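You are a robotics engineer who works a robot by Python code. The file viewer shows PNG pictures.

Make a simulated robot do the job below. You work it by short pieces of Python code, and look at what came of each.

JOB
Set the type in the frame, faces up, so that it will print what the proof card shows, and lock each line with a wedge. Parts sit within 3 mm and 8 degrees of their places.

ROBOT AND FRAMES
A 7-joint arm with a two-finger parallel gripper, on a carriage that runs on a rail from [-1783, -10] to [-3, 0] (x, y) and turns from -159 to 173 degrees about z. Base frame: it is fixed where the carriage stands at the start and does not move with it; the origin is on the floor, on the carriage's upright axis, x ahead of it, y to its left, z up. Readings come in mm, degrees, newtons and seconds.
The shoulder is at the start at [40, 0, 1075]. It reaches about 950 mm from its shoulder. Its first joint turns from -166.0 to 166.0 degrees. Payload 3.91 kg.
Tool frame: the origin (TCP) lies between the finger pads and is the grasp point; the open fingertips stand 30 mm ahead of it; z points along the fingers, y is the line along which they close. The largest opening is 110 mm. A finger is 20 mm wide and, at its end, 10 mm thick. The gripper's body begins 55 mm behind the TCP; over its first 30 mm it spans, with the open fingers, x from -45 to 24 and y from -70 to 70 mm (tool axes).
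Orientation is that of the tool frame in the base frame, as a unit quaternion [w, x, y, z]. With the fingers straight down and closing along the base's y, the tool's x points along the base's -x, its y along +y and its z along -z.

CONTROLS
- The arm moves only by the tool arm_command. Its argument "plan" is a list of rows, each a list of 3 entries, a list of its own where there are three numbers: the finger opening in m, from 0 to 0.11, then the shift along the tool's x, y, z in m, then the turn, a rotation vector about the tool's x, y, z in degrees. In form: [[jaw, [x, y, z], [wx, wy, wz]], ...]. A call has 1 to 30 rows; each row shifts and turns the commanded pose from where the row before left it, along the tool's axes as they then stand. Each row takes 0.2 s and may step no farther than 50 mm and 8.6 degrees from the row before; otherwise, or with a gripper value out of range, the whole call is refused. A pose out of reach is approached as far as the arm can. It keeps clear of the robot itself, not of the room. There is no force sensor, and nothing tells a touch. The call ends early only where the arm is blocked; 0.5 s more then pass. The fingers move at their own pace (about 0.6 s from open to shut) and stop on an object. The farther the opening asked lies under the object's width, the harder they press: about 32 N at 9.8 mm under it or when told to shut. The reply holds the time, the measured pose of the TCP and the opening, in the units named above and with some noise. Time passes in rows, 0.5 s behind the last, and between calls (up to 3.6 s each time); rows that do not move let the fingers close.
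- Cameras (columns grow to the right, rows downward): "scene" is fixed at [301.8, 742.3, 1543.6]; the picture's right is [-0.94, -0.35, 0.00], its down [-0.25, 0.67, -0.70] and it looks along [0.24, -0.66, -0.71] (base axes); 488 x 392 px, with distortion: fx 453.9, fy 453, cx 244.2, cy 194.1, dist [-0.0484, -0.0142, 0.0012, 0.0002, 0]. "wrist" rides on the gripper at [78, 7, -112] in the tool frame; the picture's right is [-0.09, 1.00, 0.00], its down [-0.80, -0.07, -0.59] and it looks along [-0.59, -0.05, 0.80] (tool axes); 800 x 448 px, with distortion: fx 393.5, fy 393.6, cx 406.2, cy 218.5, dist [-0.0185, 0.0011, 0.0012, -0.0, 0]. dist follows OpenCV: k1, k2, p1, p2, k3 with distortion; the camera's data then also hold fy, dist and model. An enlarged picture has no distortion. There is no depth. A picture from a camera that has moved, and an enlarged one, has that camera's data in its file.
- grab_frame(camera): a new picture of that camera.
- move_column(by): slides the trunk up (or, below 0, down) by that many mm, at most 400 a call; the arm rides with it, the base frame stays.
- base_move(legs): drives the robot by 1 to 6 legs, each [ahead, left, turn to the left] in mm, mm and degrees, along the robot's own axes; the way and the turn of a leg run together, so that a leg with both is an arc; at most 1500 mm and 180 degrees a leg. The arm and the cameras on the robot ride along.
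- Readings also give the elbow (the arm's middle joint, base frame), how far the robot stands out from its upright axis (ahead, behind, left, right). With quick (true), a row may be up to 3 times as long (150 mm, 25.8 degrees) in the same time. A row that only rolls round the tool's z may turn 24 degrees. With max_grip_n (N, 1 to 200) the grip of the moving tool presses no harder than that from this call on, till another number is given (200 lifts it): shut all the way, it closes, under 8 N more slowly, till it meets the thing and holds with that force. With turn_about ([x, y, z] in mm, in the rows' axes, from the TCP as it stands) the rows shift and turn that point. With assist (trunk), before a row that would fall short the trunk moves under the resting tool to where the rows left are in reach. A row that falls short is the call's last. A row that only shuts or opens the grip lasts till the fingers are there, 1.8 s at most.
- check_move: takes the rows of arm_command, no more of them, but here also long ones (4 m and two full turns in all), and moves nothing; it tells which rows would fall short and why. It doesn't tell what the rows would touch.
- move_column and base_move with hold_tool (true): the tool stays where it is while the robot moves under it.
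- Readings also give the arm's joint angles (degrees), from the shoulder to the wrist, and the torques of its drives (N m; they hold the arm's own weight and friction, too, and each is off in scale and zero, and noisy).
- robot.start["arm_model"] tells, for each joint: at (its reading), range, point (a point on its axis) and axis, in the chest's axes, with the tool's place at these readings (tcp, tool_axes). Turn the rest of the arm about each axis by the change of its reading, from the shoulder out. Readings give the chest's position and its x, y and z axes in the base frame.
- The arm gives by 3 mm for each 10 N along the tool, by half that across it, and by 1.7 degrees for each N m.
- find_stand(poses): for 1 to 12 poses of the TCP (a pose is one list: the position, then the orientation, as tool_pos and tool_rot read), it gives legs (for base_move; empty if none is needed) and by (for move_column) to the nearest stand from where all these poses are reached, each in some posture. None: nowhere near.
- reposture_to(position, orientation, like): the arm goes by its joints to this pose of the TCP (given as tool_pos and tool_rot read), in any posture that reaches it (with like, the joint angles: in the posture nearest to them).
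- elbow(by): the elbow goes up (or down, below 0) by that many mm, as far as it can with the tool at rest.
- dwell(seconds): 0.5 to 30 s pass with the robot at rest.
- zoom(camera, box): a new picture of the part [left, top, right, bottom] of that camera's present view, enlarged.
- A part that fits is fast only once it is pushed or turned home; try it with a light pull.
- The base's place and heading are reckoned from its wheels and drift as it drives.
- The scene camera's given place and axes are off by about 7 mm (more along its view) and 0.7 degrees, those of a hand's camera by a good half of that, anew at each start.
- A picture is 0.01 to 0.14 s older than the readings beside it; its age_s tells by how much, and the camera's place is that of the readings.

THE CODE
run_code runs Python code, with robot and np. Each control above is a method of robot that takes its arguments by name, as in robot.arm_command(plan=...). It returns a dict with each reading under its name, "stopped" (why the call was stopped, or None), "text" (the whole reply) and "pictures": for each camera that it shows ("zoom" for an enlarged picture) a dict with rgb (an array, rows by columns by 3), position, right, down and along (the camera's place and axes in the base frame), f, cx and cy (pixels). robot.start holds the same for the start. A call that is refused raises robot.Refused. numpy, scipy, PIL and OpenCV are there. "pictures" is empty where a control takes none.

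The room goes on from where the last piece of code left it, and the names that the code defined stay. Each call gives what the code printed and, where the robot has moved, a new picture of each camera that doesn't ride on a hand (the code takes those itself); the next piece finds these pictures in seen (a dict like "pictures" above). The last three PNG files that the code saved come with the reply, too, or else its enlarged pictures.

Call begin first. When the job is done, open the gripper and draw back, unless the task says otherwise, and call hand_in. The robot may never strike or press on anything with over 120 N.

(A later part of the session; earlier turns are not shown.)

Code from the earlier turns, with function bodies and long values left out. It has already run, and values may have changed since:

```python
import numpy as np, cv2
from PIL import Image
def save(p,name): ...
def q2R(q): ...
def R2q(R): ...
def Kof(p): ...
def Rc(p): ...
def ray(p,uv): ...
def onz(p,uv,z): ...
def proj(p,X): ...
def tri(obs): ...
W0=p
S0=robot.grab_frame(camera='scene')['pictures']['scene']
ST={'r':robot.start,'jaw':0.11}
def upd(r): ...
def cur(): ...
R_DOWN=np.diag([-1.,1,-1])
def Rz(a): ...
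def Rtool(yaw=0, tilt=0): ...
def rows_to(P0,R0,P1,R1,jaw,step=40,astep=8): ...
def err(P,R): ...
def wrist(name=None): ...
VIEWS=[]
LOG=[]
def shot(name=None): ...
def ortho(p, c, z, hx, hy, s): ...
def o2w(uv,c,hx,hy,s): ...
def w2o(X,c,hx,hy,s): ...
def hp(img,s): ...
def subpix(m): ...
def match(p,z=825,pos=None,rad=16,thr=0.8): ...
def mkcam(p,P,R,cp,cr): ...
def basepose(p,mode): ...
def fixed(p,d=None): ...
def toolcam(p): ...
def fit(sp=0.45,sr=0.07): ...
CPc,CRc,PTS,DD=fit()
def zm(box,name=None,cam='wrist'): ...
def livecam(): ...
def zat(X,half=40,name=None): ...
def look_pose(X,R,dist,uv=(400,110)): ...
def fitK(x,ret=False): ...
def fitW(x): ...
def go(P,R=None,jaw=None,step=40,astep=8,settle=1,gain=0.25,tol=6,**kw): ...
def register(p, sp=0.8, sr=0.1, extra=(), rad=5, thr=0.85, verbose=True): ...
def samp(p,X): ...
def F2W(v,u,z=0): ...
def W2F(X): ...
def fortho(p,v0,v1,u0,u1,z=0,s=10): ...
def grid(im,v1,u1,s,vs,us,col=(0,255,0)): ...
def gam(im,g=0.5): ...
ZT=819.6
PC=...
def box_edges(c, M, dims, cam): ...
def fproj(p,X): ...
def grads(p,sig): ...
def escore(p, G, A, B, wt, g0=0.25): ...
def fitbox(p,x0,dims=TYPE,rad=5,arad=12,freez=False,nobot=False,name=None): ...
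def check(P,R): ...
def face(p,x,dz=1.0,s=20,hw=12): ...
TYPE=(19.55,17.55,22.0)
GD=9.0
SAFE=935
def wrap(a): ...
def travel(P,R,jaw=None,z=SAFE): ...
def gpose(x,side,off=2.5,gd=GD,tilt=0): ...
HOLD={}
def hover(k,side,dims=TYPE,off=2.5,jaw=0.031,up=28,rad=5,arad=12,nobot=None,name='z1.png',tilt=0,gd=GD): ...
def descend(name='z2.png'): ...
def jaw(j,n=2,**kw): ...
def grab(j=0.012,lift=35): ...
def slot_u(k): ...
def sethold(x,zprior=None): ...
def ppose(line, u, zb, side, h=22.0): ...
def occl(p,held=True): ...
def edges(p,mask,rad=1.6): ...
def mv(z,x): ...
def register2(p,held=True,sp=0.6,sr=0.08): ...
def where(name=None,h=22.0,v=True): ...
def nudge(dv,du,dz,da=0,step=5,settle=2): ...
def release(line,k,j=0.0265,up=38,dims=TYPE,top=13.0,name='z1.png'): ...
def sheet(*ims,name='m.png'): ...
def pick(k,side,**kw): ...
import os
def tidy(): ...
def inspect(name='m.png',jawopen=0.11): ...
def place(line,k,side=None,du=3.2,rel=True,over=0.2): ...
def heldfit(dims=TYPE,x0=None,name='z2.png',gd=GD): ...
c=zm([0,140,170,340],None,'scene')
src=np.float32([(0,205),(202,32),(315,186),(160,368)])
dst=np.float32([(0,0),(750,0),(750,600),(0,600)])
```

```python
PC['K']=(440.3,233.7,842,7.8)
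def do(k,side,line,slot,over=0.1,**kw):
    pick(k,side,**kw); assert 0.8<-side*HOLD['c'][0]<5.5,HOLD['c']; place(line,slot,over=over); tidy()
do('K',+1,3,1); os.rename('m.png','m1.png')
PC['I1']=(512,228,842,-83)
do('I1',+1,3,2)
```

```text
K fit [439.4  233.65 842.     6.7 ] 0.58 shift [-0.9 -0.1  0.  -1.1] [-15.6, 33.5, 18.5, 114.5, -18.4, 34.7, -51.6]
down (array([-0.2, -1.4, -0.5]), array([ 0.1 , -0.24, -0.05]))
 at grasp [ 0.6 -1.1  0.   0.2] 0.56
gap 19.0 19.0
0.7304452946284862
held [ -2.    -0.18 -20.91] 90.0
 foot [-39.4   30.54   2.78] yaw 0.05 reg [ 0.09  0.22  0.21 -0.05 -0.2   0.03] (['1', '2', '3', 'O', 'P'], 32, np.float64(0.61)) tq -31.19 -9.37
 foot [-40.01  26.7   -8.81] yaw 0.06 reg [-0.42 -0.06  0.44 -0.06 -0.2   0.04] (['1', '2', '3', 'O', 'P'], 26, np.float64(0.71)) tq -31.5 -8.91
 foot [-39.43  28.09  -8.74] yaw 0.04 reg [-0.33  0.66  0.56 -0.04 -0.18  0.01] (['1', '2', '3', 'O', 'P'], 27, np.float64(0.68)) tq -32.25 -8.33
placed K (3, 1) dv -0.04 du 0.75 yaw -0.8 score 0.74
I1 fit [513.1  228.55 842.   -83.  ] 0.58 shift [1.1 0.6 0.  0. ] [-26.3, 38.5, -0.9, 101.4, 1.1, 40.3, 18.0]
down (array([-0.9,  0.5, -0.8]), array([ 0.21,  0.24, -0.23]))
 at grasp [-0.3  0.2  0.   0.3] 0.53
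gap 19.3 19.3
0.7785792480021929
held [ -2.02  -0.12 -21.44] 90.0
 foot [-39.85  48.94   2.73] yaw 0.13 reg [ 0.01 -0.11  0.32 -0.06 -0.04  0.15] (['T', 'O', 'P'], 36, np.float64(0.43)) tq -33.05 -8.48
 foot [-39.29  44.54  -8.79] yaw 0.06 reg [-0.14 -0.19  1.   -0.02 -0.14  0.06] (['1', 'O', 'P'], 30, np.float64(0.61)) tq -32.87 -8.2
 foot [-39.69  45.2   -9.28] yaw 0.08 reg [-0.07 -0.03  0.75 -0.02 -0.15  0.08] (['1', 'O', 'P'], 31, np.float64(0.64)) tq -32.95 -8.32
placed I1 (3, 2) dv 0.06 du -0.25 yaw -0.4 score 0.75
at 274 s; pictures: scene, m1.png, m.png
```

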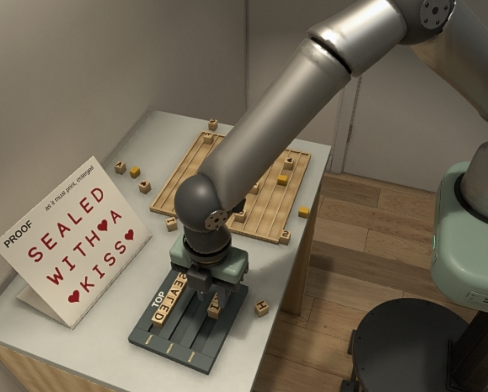

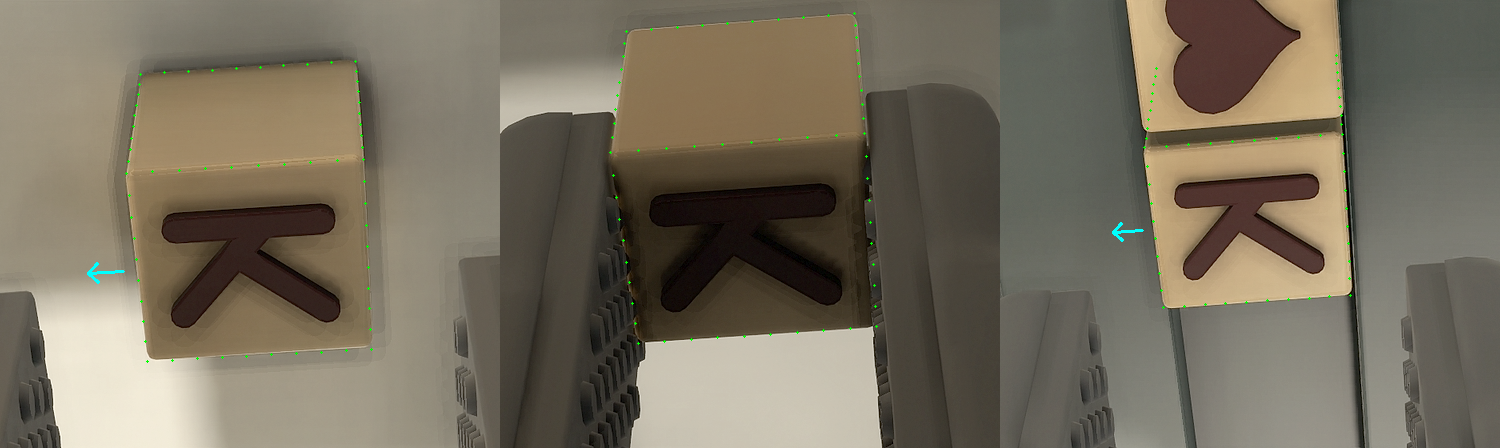

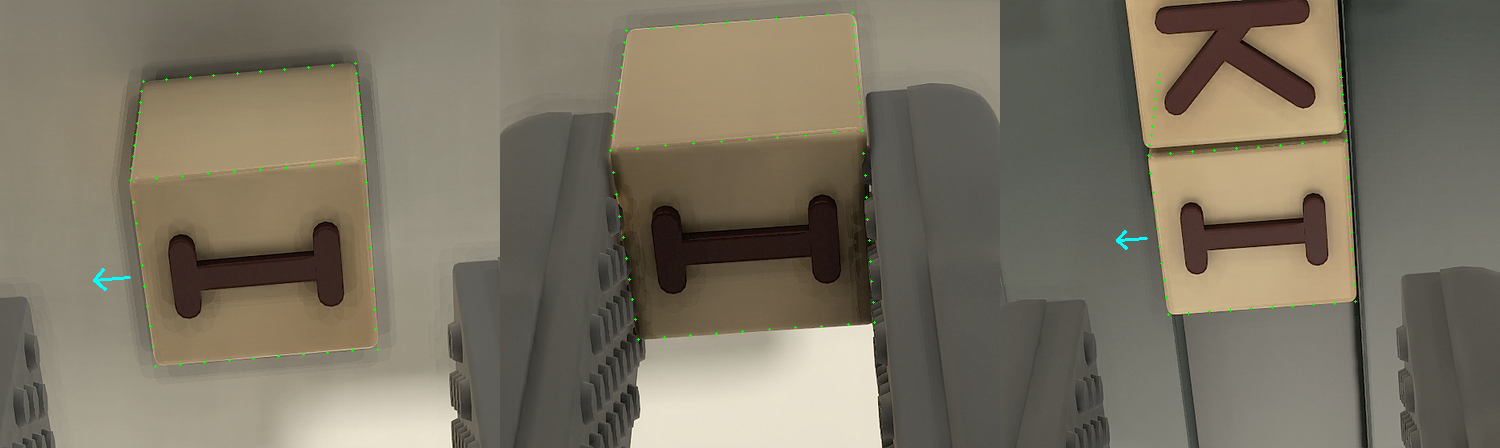

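```python
PC['S3']=(421.0,167.0,842,90)
do('S3',-1,3,3,gd=8.0,off=3.0,jaw=0.029); os.rename('m.png','m1.png')
PC['S1']=(701.5,-135.6,842,85)
do('S1',-1,3,4)
```

```text
S3 fit [421.45 167.25 842.    89.45] 0.56 shift [ 0.4  0.2  0.  -0.5] [-26.5, 27.4, -3.0, 124.0, 2.7, 28.8, 21.3]
down (array([0.6, 1.2, 0.3]), array([-0.11,  0.12,  0.09]))
 at grasp [-0.2  0.6  0.   0.2] 0.53
gap 19.3 19.3
0.6631677140314406
held [  3.3   -0.11 -22.53] 90.0
 foot [-40.17  66.13   3.13] yaw 0.23 reg [ 0.23 -0.56  0.58 -0.08 -0.02  0.07] (['O', 'P'], 48, np.float64(0.51)) tq -33.65 -9.15
 foot [-39.31  66.52   3.07] yaw 0.29 reg [-0.24  0.05  0.65 -0.04  0.01  0.08] (['O', 'P'], 46, np.float64(0.54)) tq -33.46 -9.04
 foot [-39.33  66.51   3.15] yaw 0.28 reg [-0.16  0.04  0.66 -0.04  0.    0.08] (['O', 'P'], 47, np.float64(0.54)) tq -32.97 -8.98
 foot [-40.26  66.14   3.21] yaw 0.28 reg [ 0.19  0.22  0.02 -0.03 -0.01  0.09] (['O', 'P'], 48, np.float64(0.39)) tq -32.69 -9.38
 foot [-39.22  63.83  -9.38] yaw 0.28 reg [-0.01  0.11  0.76 -0.03 -0.01  0.08] (['O', 'P'], 46, np.float64(0.57)) tq -33.01 -9.06
 foot [-39.24  63.74  -9.4 ] yaw 0.29 reg [ 0.01  0.25  0.72 -0.03 -0.01  0.09] (['O', 'P'], 46, np.float64(0.57)) tq -33.31 -8.64
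placed S3 (3, 3) dv 0.64 du 0.13 yaw -0.8 score 0.79
S1 fit [ 703.25 -137.3   842.     84.8 ] 0.57 shift [ 1.8 -1.7  0.  -0.2] [9.9, 58.0, -3.2, 62.6, 3.0, 59.5, -8.1]
down (array([ 0.1, -0.2,  1. ]), array([-0.23, -0.1 ,  0.16]))
 at grasp [-0.3  0.6  0.   0.2] 0.57
gap 19.2 19.2
0.7711706233694704
held [  2.4   -0.12 -21.44] 90.0
 foot [-39.49  84.13   3.63] yaw 0.15 reg [ 0.7  -0.53  0.31 -0.08 -0.02  0.06] (['O', 'P'], 41, np.float64(0.35)) tq -34.4 -9.05
 foot [-39.74  82.04  -8.59] yaw 0.14 reg [ 0.14  0.14  1.   -0.03  0.    0.08] (['O', 'P'], 37, np.float64(0.38)) tq -33.32 -8.84
 foot [-40.06  81.25  -8.81] yaw 0.14 reg [ 0.22  0.22  0.36 -0.01  0.    0.06] (['O', 'P'], 37, np.float64(0.37)) tq -33.25 -9.52
placed S1 (3, 4) dv -0.20 du 0.04 yaw 0.0 score 0.81
at 319 s; pictures: scene, m1.png, m.png
```

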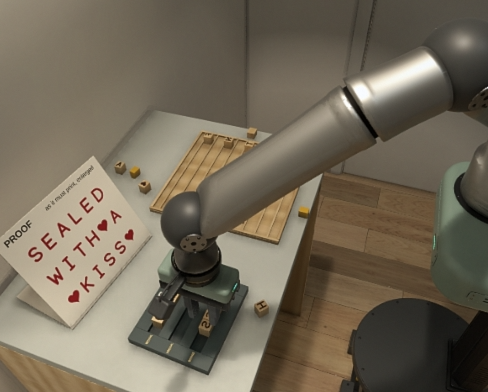

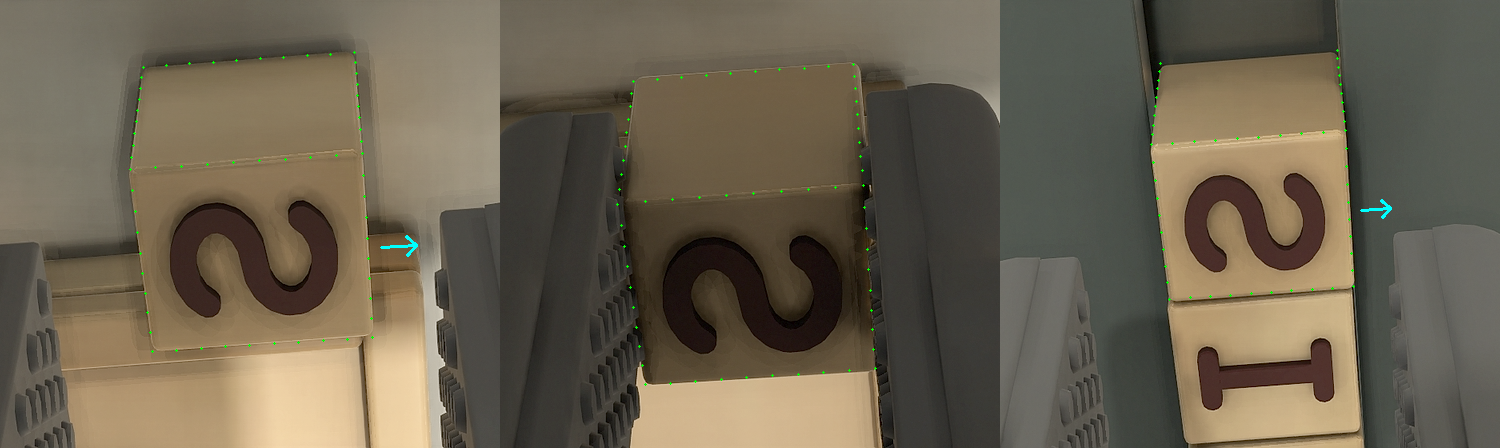

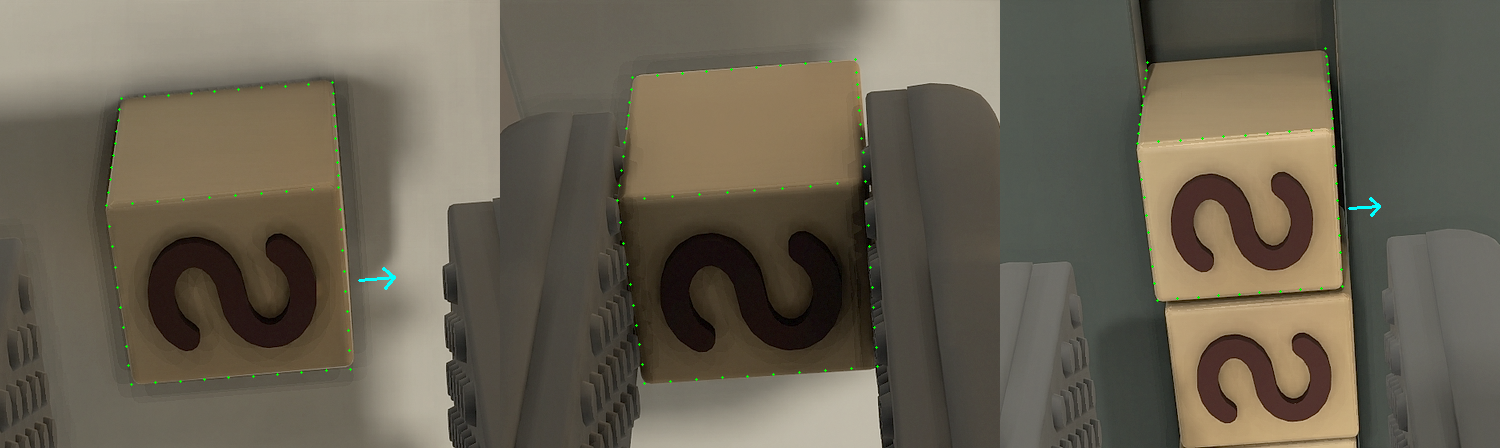

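```python
cc=zm([70,135,130,185],'z2.png','scene')
PC['H3']=(761,131,842,80)
travel([600,110,SAFE],Rtool(-10,0),0.031)
hover('H3',-1); shot('s0.png')
```

```text
H3 fit [760.65 130.15 842.    76.8 ] 0.58 shift [-0.4 -0.8  0.  -3.2] [-11.6, 72.0, -4.0, 33.7, 3.7, 74.4, 19.4]
at 325 s; pictures: scene, z2.png, z1.png, s0.png
```

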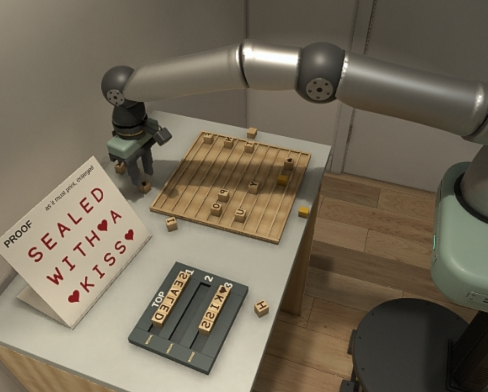

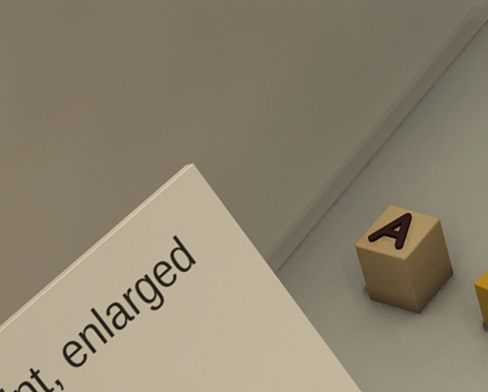

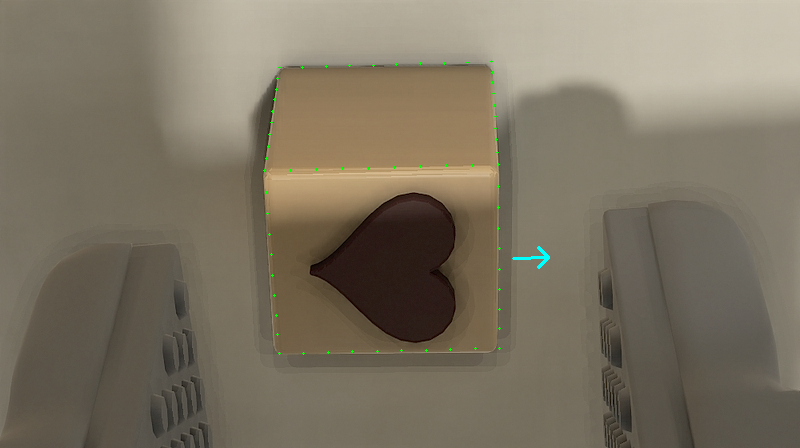

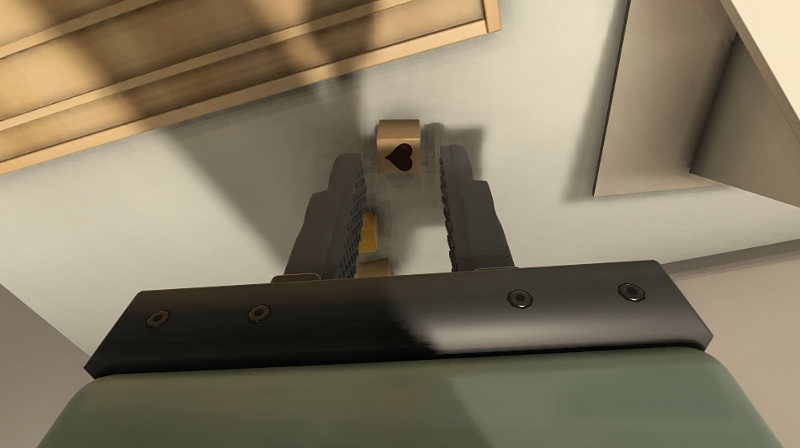

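```python
def travel(P,R,jaw=None,z=SAFE):
    P=np.array(P,float); P0=ST['P']
    y0=np.degrees(np.arctan2(-ST['Rt'][0,1],ST['Rt'][1,1])); y1=np.degrees(np.arctan2(-R[0,1],R[1,1]))
    if np.linalg.norm((P-P0)[:2])<8 and abs(y1-y0)<15 and P[2]>P0[2]-3:
        go(P,R,jaw,settle=2); return
    if P0[2]<z-3: go([P0[0],P0[1],z],None,settle=0,gain=0)
    top=np.array([P[0],P[1],max(z,P[2])])
    if abs(y1-y0)>150: go((ST['P']+top)/2,Rtool((y0+y1)/2,0),jaw,settle=0,gain=0)
    go(top,R,jaw,settle=1 if P[2]<z else 2)
    if P[2]<z: go(P,R,jaw,step=25,settle=2)
pick('H3',-1); assert 0.8<HOLD['c'][0]<5.5
travel([600,110,SAFE],Rtool(-30,0)); place(3,5,over=0.2); tidy(); os.rename('m.png','m1.png'); inspect()
```

```text
H3 fit [760.2  129.85 842.    76.25] 0.59 shift [-0.5 -0.3  0.  -0.5] [-11.5, 72.2, -4.3, 33.1, 4.4, 74.8, 22.2]
down (array([-0.1, -1.1, -0.8]), array([ 0.13,  0.1 , -0.03]))
 at grasp [-0.2 -0.4  0.  -0.2] 0.52
gap 19.3 19.3
0.7452104540404949
held [  2.6   -0.11 -21.53] 90.0
 foot [-38.97 102.78   3.54] yaw -0.02 reg [ 0.56  0.54  0.66 -0.02  0.01  0.  ] (['w3', 'O', 'P'], 26, np.float64(0.61)) tq -35.19 -8.93
 foot [-39.09 102.85   3.7 ] yaw -0.01 reg [ 0.73  0.54  0.69 -0.02  0.01  0.01] (['w3', 'O', 'P'], 27, np.float64(0.6)) tq -34.41 -9.67
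 foot [-40.44 103.42   3.79] yaw -0.01 reg [ 0.88 -0.63 -0.   -0.02  0.03  0.01] (['w3', 'O', 'P'], 27, np.float64(0.63)) tq -33.71 -9.36
 foot [-40.04 102.46   3.73] yaw -0.01 reg [ 0.54 -0.52  0.57 -0.04  0.02 -0.05] (['w3', 'O', 'P'], 28, np.float64(0.64)) tq -34.56 -9.53
 foot [-39.42 100.03  -8.87] yaw -0.01 reg [0.83 0.27 0.53 0.   0.03 0.  ] (['w3', 'O', 'P'], 27, np.float64(0.62)) tq -33.9 -9.48
 foot [-39.01  99.02  -8.97] yaw -0.02 reg [ 0.72  0.05  0.41 -0.01  0.03 -0.01] (['w3', 'O', 'P'], 27, np.float64(0.64)) tq -34.65 -9.32
placed H3 (3, 5) dv 0.61 du -1.12 yaw -0.2 score 0.76
[ 0.56  0.74 -0.72 -0.06  0.02  0.08] (['1', '2', '3', 'w2', 'w3', 'w1', 'T', 'O', 'P'], 69, np.float64(0.95))
(1, 0) S2 dv 0.35 du -0.08 yaw -2.0 score 0.69
(1, 1) E1 dv 0.20 du -0.09 yaw -0.2 score 0.68
(1, 2) A1 dv -0.37 du -0.67 yaw -1.0 score 0.58
(1, 3) L dv -0.08 du -0.40 yaw 0.2 score 0.61
(1, 4) E2 dv -0.13 du -0.51 yaw 1.4 score 0.68
(1, 5) D dv 0.10 du -1.10 yaw 0.9 score 0.73
(3, 0) H2 dv 0.21 du -0.19 yaw 0.9 score 0.76
(3, 1) K dv 0.58 du -0.67 yaw -0.4 score 0.76
(3, 2) I1 dv 0.39 du -0.88 yaw -0.8 score 0.71
(3, 3) S3 dv 0.83 du -0.51 yaw 0.0 score 0.80
(3, 4) S1 dv 0.03 du -0.60 yaw -0.2 score 0.75
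(3, 5) H3 dv 0.88 du -0.56 yaw 0.0 score 0.78
at 349 s; pictures: scene, m1.png, m.png
```

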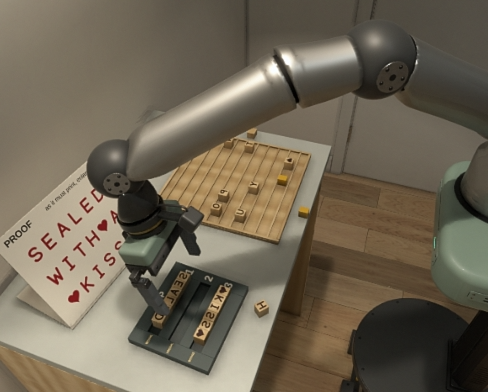

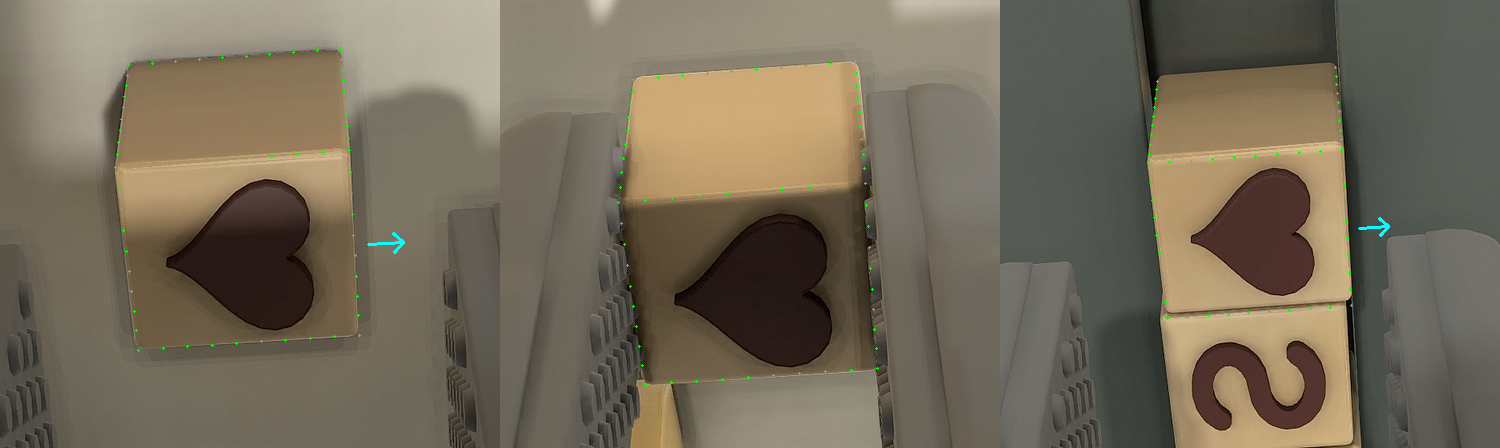

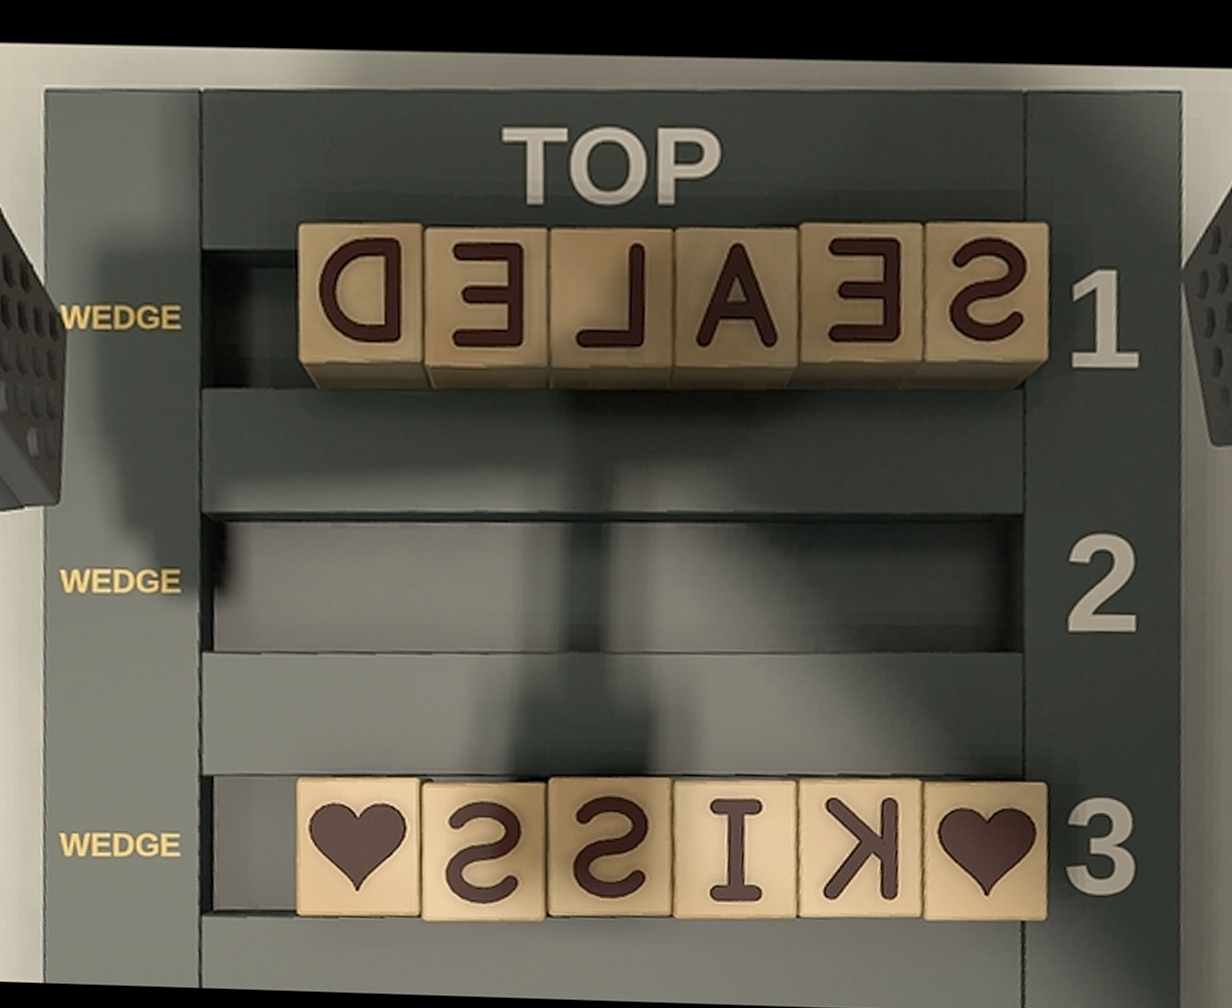

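```python
print('floor/wall',onz(W0,[(190,170),(150,110),(60,10),(430,152)],0).round())
print('scene floor/door',onz(S0,[(335,170),(425,200)],0).round())
LYING=(19.55,22.0,17.55)
travel([590,-150,960],Rtool(-90,0),0.036,z=960)
X=(596,-137,837.3); z=zat(np.array(X)-[0,0,6],42); x,s,im=fitbox(z,X+(0,),LYING,rad=8,arad=9,name='z1.png'); print(x,s); WL=x
shot('s0.png')
def wpose(x,a=55):
    R=Rtool(x[3]-90,a); tip=np.array(x[:3])+Rz(x[3])@np.array([0,-11+12,-17.55+11]); return tip-30*R[:,2],R
P,R=wpose(WL); print(P,R[:,2]); print(check(P-60*R[:,2]+[0,0,40],R)); print(check(P,R))
```

```text
floor/wall [[  951. -1030.     0.]
 [  724. -1070.     0.]
 [  418. -1190.     0.]
 [  958.  -174.     0.]]
scene floor/door [[  461. -1017.    -0.]
 [   11.  -957.     0.]]
[ 596.8 -139.4  837.3   -1.5] 0.5885197054447828
[ 596.18288993 -162.96648292  847.95729309] [ 0.0214429   0.81887134 -0.57357644]
every row is in reach
every row is in reach
at 353 s; pictures: scene, z1.png, s0.png
```

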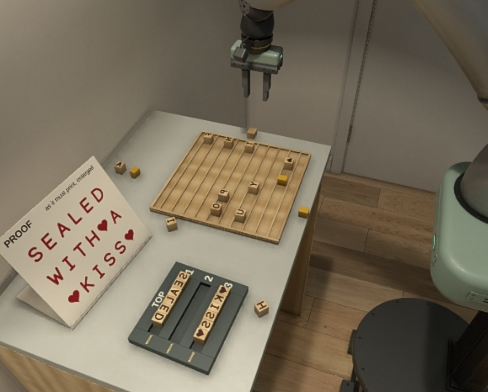

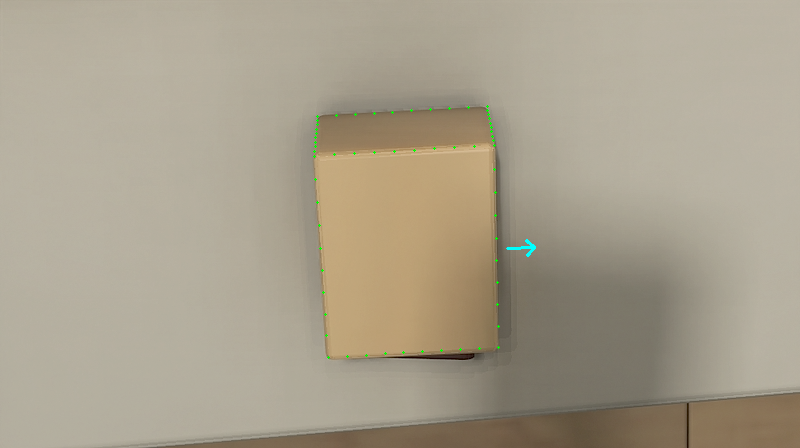

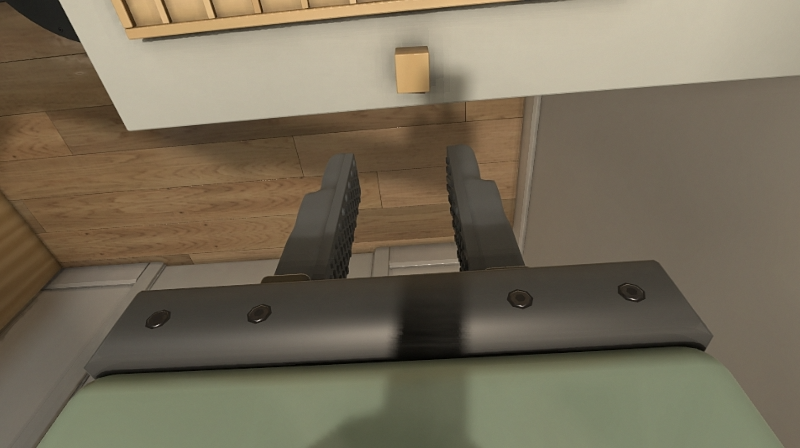

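```python
P,R=wpose(WL)
go(P-45*R[:,2]+[0,0,50],R,0.033,settle=1); go(P-40*R[:,2],R,step=20,settle=2); print(LOG[-1][2:],)
z=zat(np.array(WL[:3])-[0,0,8],42); x,s,im=fitbox(z,WL,LYING,rad=3,arad=6,name='z1.png'); print(x,s); WL2=x; shot('s0.png')
```

```text
((array([0.6, 0.7, 1.9]), array([-0.1 , -0.16,  0.05])), [31.0, 65.9, -4.5, 64.9, 47.6, 88.9, 38.4])
[ 596.4  -139.3   837.3    -0.55] 0.6005021950851108
at 356 s; pictures: scene, z1.png, s0.png
```

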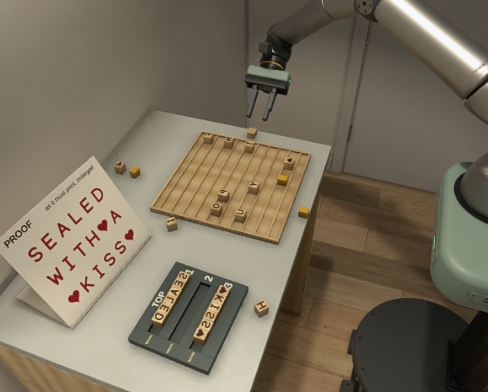

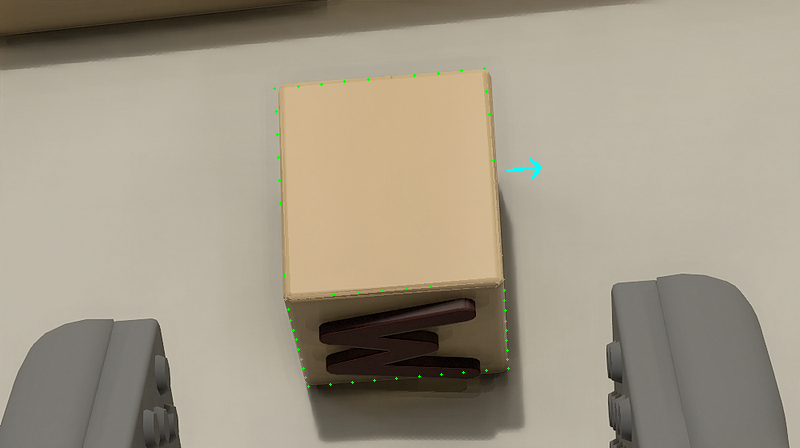

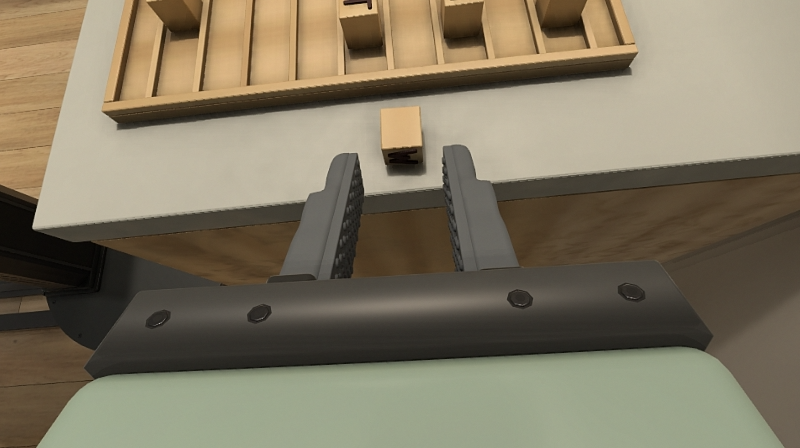

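```python
WL=(WL+WL2)/2; P,R=wpose(WL)
go(P-15*R[:,2],R,step=13,settle=1,gain=0); go(P,R,step=6,settle=2,gain=0); print(LOG[-1][2])
z=zat(np.array(WL[:3])-[0,0,8],45); x,s,im=fitbox(z,WL,LYING,rad=3,arad=3,name='z1.png'); print(x,s)
assert np.linalg.norm((x-WL)[:2])<2 and s>0.35
PG,RG=basepose(z,'avg') if False else (z['position']-Rc(z)@CRc.T@CPc,Rc(z)@CRc.T)
foot_t=RG.T@(x[:3]+Rz(x[3])@np.array([0,11,-17.55/2])-PG); foot_t[1]=0; print('foot in tool',foot_t)
grab(lift=45); zat(ST['P']+ST['R']@np.array([0,0,27.]),50,'z2.png')
```

```text
(array([-0.5, -0.1,  0.3]), array([-0.17, -0.09, -0.03]))
[ 595.75  -138.7    837.3     -0.675] 0.6397983744776536
foot in tool [ 4.15913099  0.         40.28265613]
gap 19.1 19.1
at 361 s; pictures: scene, z1.png, z2.png
```

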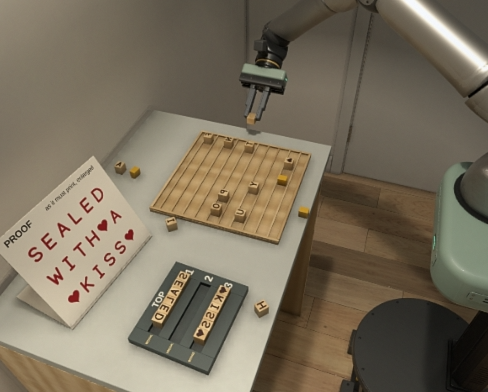

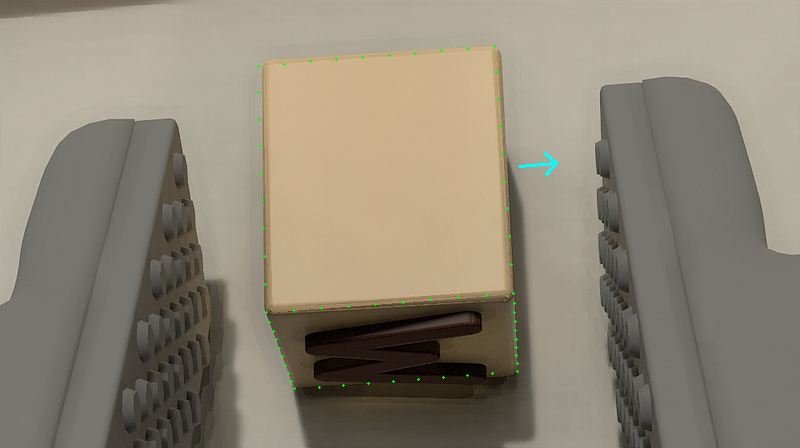

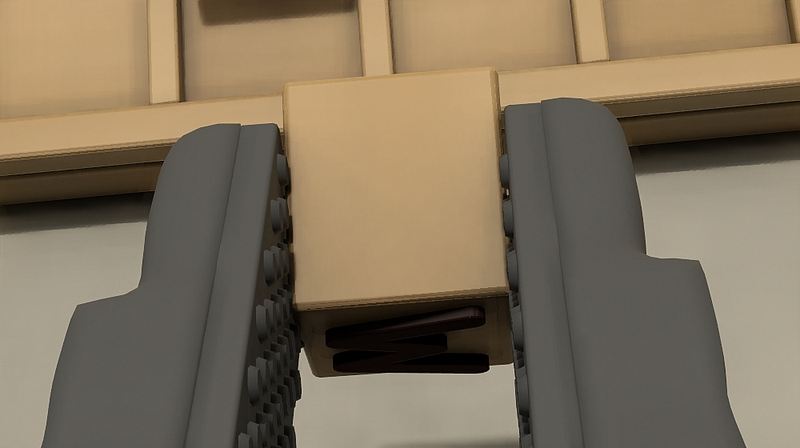

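```python
go(ST['P']+[0,0,70],None,settle=0,gain=0)
go([580,-60,965],Rtool(-90,0),settle=0,gain=0); go([545,200,960],Rtool(0,0),settle=0)
RS=Rtool(0,-35); STG=np.array([545,240,ZT]); PS=STG-RS@foot_t; print(PS,check(PS,RS))
go(PS+[0,0,70],RS,settle=1); go(PS+[0,0,25],RS,step=20,settle=2); go(PS+[0,0,4],RS,step=10,settle=2,gain=0); print(LOG[-1][2:],ST['r']['joint torques'])
z=zat(STG+[0,0,14],45); x,s,im=fitbox(z,np.r_[STG+[0,0,26],90],TYPE,rad=3,arad=3,freez=True,name='z1.png'); print(x,s); shot('s0.png')
zm([195,215,265,270],'z2.png','scene')
```

```text
[525.3017783  240.         854.98319965] every row is in reach
((array([ 1. , -0.4, -0.5]), array([ 0.03, -0.02, -0.11])), [-62.0, 45.3, -35.0, 118.8, -13.6, -6.2, 55.9]) [0.42, -26.62, -3.9, -5.48, -0.1, -0.43, -0.07]
[546.1  239.85 845.1   89.65] 0.6032474392939452
at 371 s; pictures: scene, z1.png, s0.png, z2.png
```

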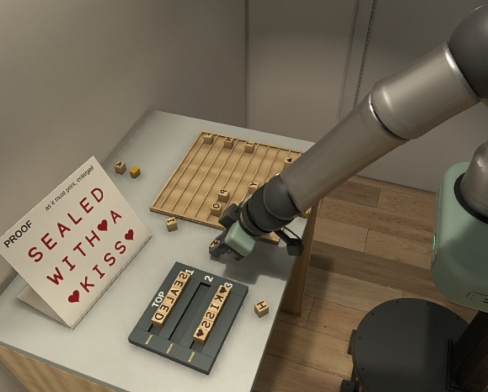

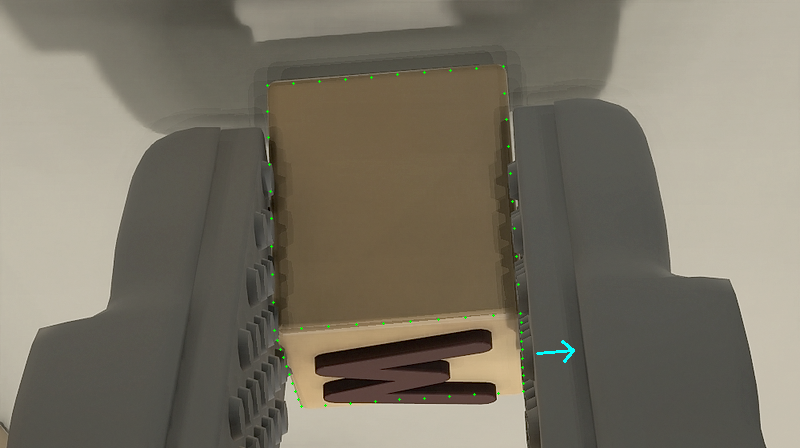

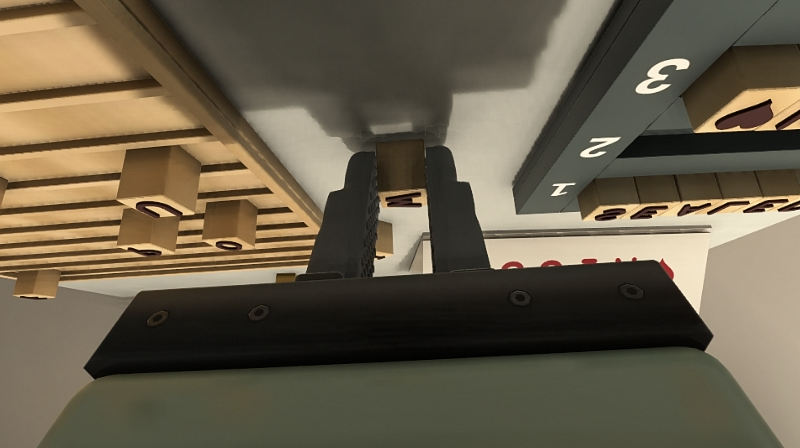

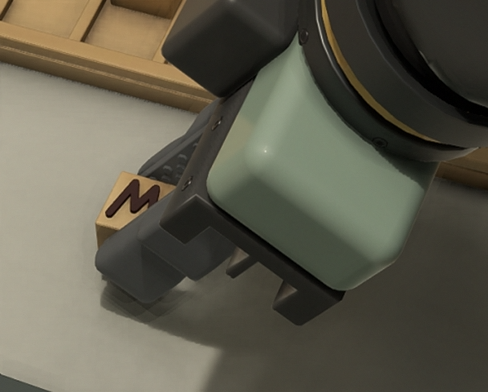

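```python
go(PS+[0,0,0.0],RS,step=2,settle=2,gain=0); print(LOG[-1][2],ST['r']['joint torques'])
jaw(0.033,3); go(PS-12*RS[:,2]+[0,0,8],RS,step=8,settle=0,gain=0); go(PS-30*RS[:,2]+[0,0,45],RS,step=20,settle=0,gain=0)
go([530,240,SAFE],Rtool(0,0),settle=1)
PC['W']=(546,240,842,90); hover('W',-1)
```

```text
(array([ 0.4, -1. ,  1.1]), array([ 0.03, -0.02, -0.11])) [0.41, -26.33, -3.92, -5.56, -0.01, -0.47, -0.03]
W fit [544.1  240.25 842.    89.4 ] 0.57 shift [-1.9  0.2  0.  -0.6] [-24.8, 42.1, 0.9, 94.3, -0.9, 43.7, 26.1]
at 378 s; pictures: scene, z1.png
```

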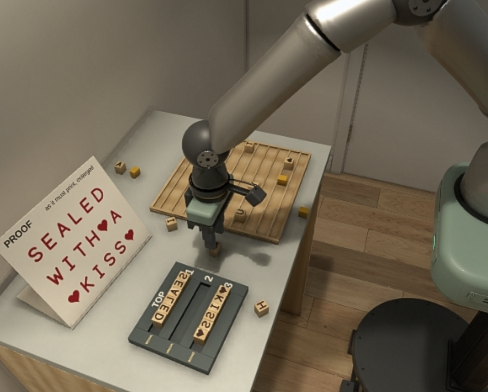

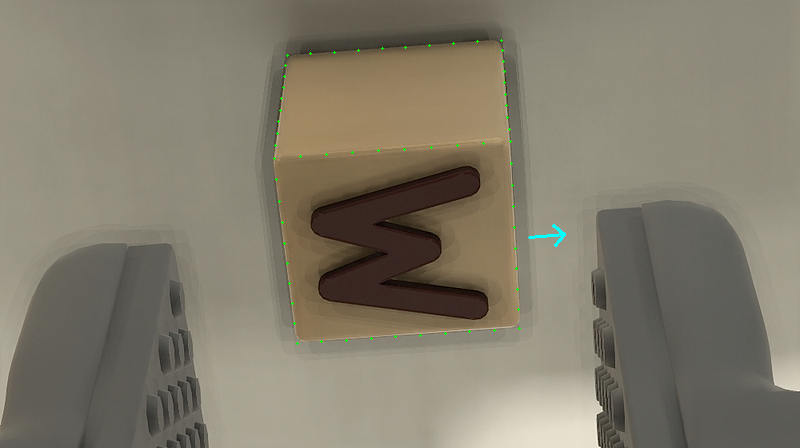

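```python
do('W',-1,2,0,over=0.0); shot('s0.png')
```

```text
W fit [545.   239.45 842.    89.8 ] 0.58 shift [ 0.9 -0.8  0.   0.4] [-25.1, 42.0, 0.7, 94.6, -0.8, 43.5, 26.7]
down (array([0.3, 0.8, 0.8]), array([-0.11,  0.  , -0.26]))
 at grasp [-0.2  0.3  0.   0. ] 0.58
gap 19.0 19.0
0.7363601623270843
held [  2.15  -0.13 -21.35] 90.0
 foot [ 0.08 12.88  2.5 ] yaw 0.25 reg [-0.07  0.17  0.74 -0.02  0.02  0.13] (['O', 'P'], 38, np.float64(0.76)) tq -32.36 -8.78
 foot [ 0.3   9.14 -8.12] yaw 0.25 reg [-0.39 -0.18  0.51 -0.05  0.03  0.16] (['P'], 37, np.float64(0.7)) tq -31.89 -8.94
 foot [ 0.22  9.15 -8.76] yaw 0.26 reg [-0.38 -0.13  0.56 -0.05  0.02  0.17] (['P'], 37, np.float64(0.8)) tq -31.53 -8.35
placed W (2, 0) dv 0.31 du -0.23 yaw 0.0 score 0.78
at 394 s; pictures: scene, m.png, s0.png
```

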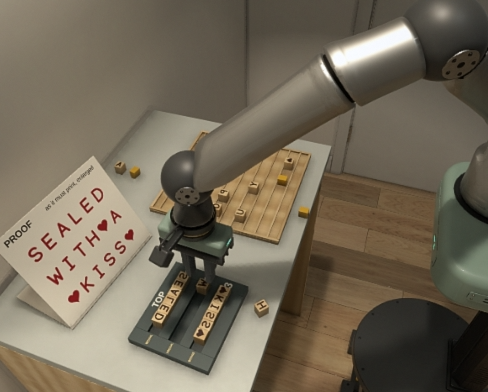

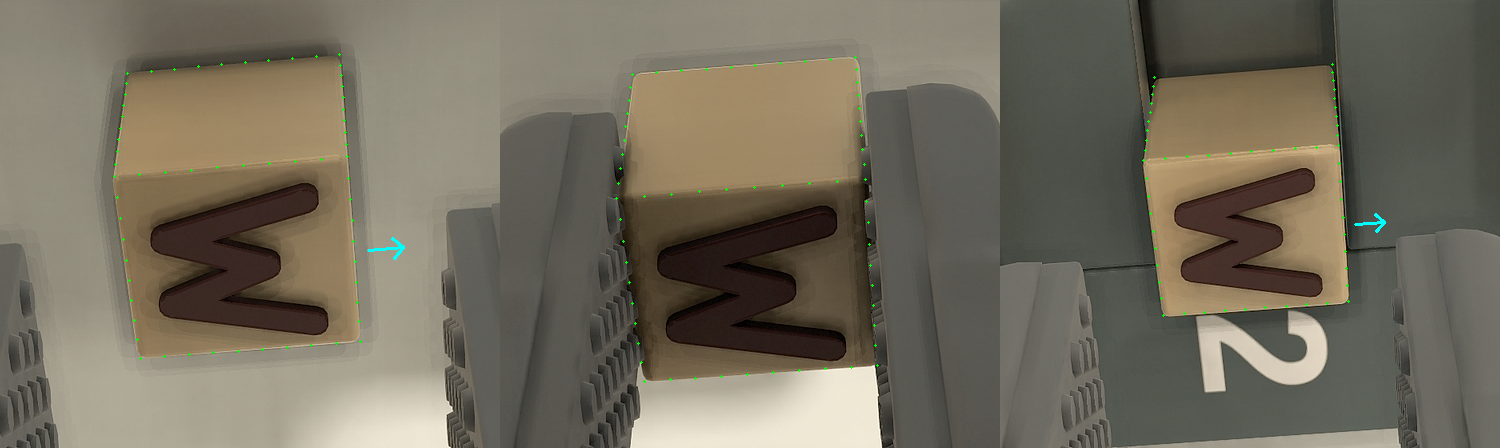

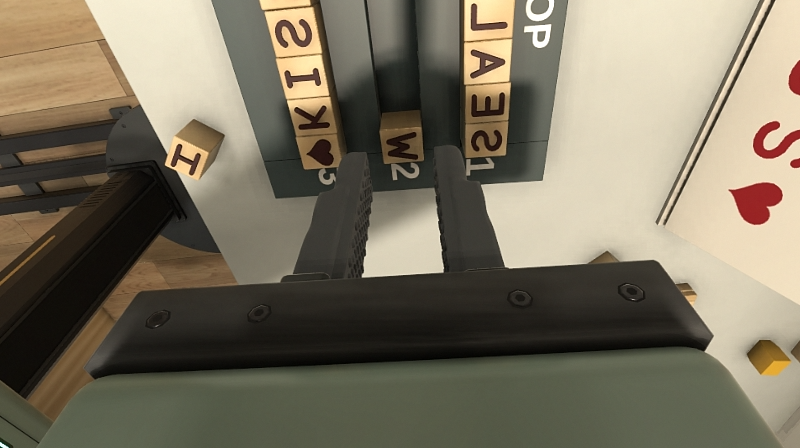

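```python
Image.fromarray(ortho(fixed(VIEWS[-1]),(417,336),842,25,25,10)).save('h.png')
PC['I2']=(654,210.5,842,35)
do('I2',-1,2,1,jaw=0.029); os.rename('m.png','m1.png')
do('T',-1,2,2)
```

```text
I2 fit [654.95 211.25 842.    40.4 ] 0.54 shift [1.  0.8 0.  5.4] [-25.5, 54.5, -11.4, 70.2, 11.1, 56.4, 67.6]
down (array([0.1, 1. , 0.8]), array([-0.05, -0.1 , -0.2 ]))
 at grasp [-0.4  0.2  0.   1.3] 0.58
gap 19.0 19.0
0.6889789708646583
held [  2.8   -0.18 -20.91] 90.0
 foot [ 0.58 31.95  3.76] yaw 0.32 reg [0.1  0.38 0.59 0.01 0.01 0.1 ] (['T', 'O', 'P'], 40, np.float64(0.75)) tq -33.98 -8.78
 foot [ 0.65 31.89  3.94] yaw 0.32 reg [0.24 0.37 0.65 0.01 0.   0.1 ] (['T', 'O', 'P'], 40, np.float64(0.74)) tq -33.49 -9.18
 foot [ 0.05 31.63  3.82] yaw 0.32 reg [-0.1   0.56  0.5   0.02  0.02  0.13] (['T', 'O', 'P'], 41, np.float64(0.65)) tq -32.79 -9.59
 foot [ 0.54 27.87 -8.54] yaw 0.3 reg [ 0.16  0.03  0.74  0.05 -0.02  0.08] (['T', 'O', 'P'], 37, np.float64(0.81)) tq -33.38 -9.13
 foot [ 0.19 26.81 -9.07] yaw 0.3 reg [-0.15  0.94  0.63  0.07 -0.    0.15] (['T', 'O', 'P'], 38, np.float64(0.82)) tq -32.08 -8.16
placed I2 (2, 1) dv 0.30 du -0.08 yaw -0.2 score 0.79
T fit [579.1  -71.65 850.    -0.  ] 0.7 shift [-0.9  0.8  0.  -0. ] [-7.4, 41.5, -20.1, 97.3, 18.8, 44.5, 68.5]
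down (array([ 0.3, -0.8,  0.9]), array([-0.08, -0.08, -0.  ]))
 at grasp [ 0.7  0.2  0.  -0.4] 0.66
gap 19.2 19.2
0.7363687044108226
held [  1.85  -0.11 -21.53] 90.0
 foot [ 0.3  49.32  2.5 ] yaw 0.16 reg [-0.1   0.41  0.61  0.04  0.02  0.1 ] (['T', 'O', 'P'], 39, np.float64(0.58)) tq -34.7 -8.98
 foot [ 0.49 45.54 -8.17] yaw 0.15 reg [ 0.43 -0.12  0.05  0.03 -0.02  0.09] (['T', 'O', 'P'], 36, np.float64(0.6)) tq -33.5 -9.47
 foot [ 0.49 45.68 -8.25] yaw 0.17 reg [ 0.43 -0.05  0.44  0.03 -0.01  0.1 ] (['T', 'O', 'P'], 36, np.float64(0.61)) tq -32.21 -7.92
placed T (2, 2) dv 0.56 du -0.12 yaw 0.0 score 0.80
at 435 s; pictures: scene, h.png, m1.png, m.png
```

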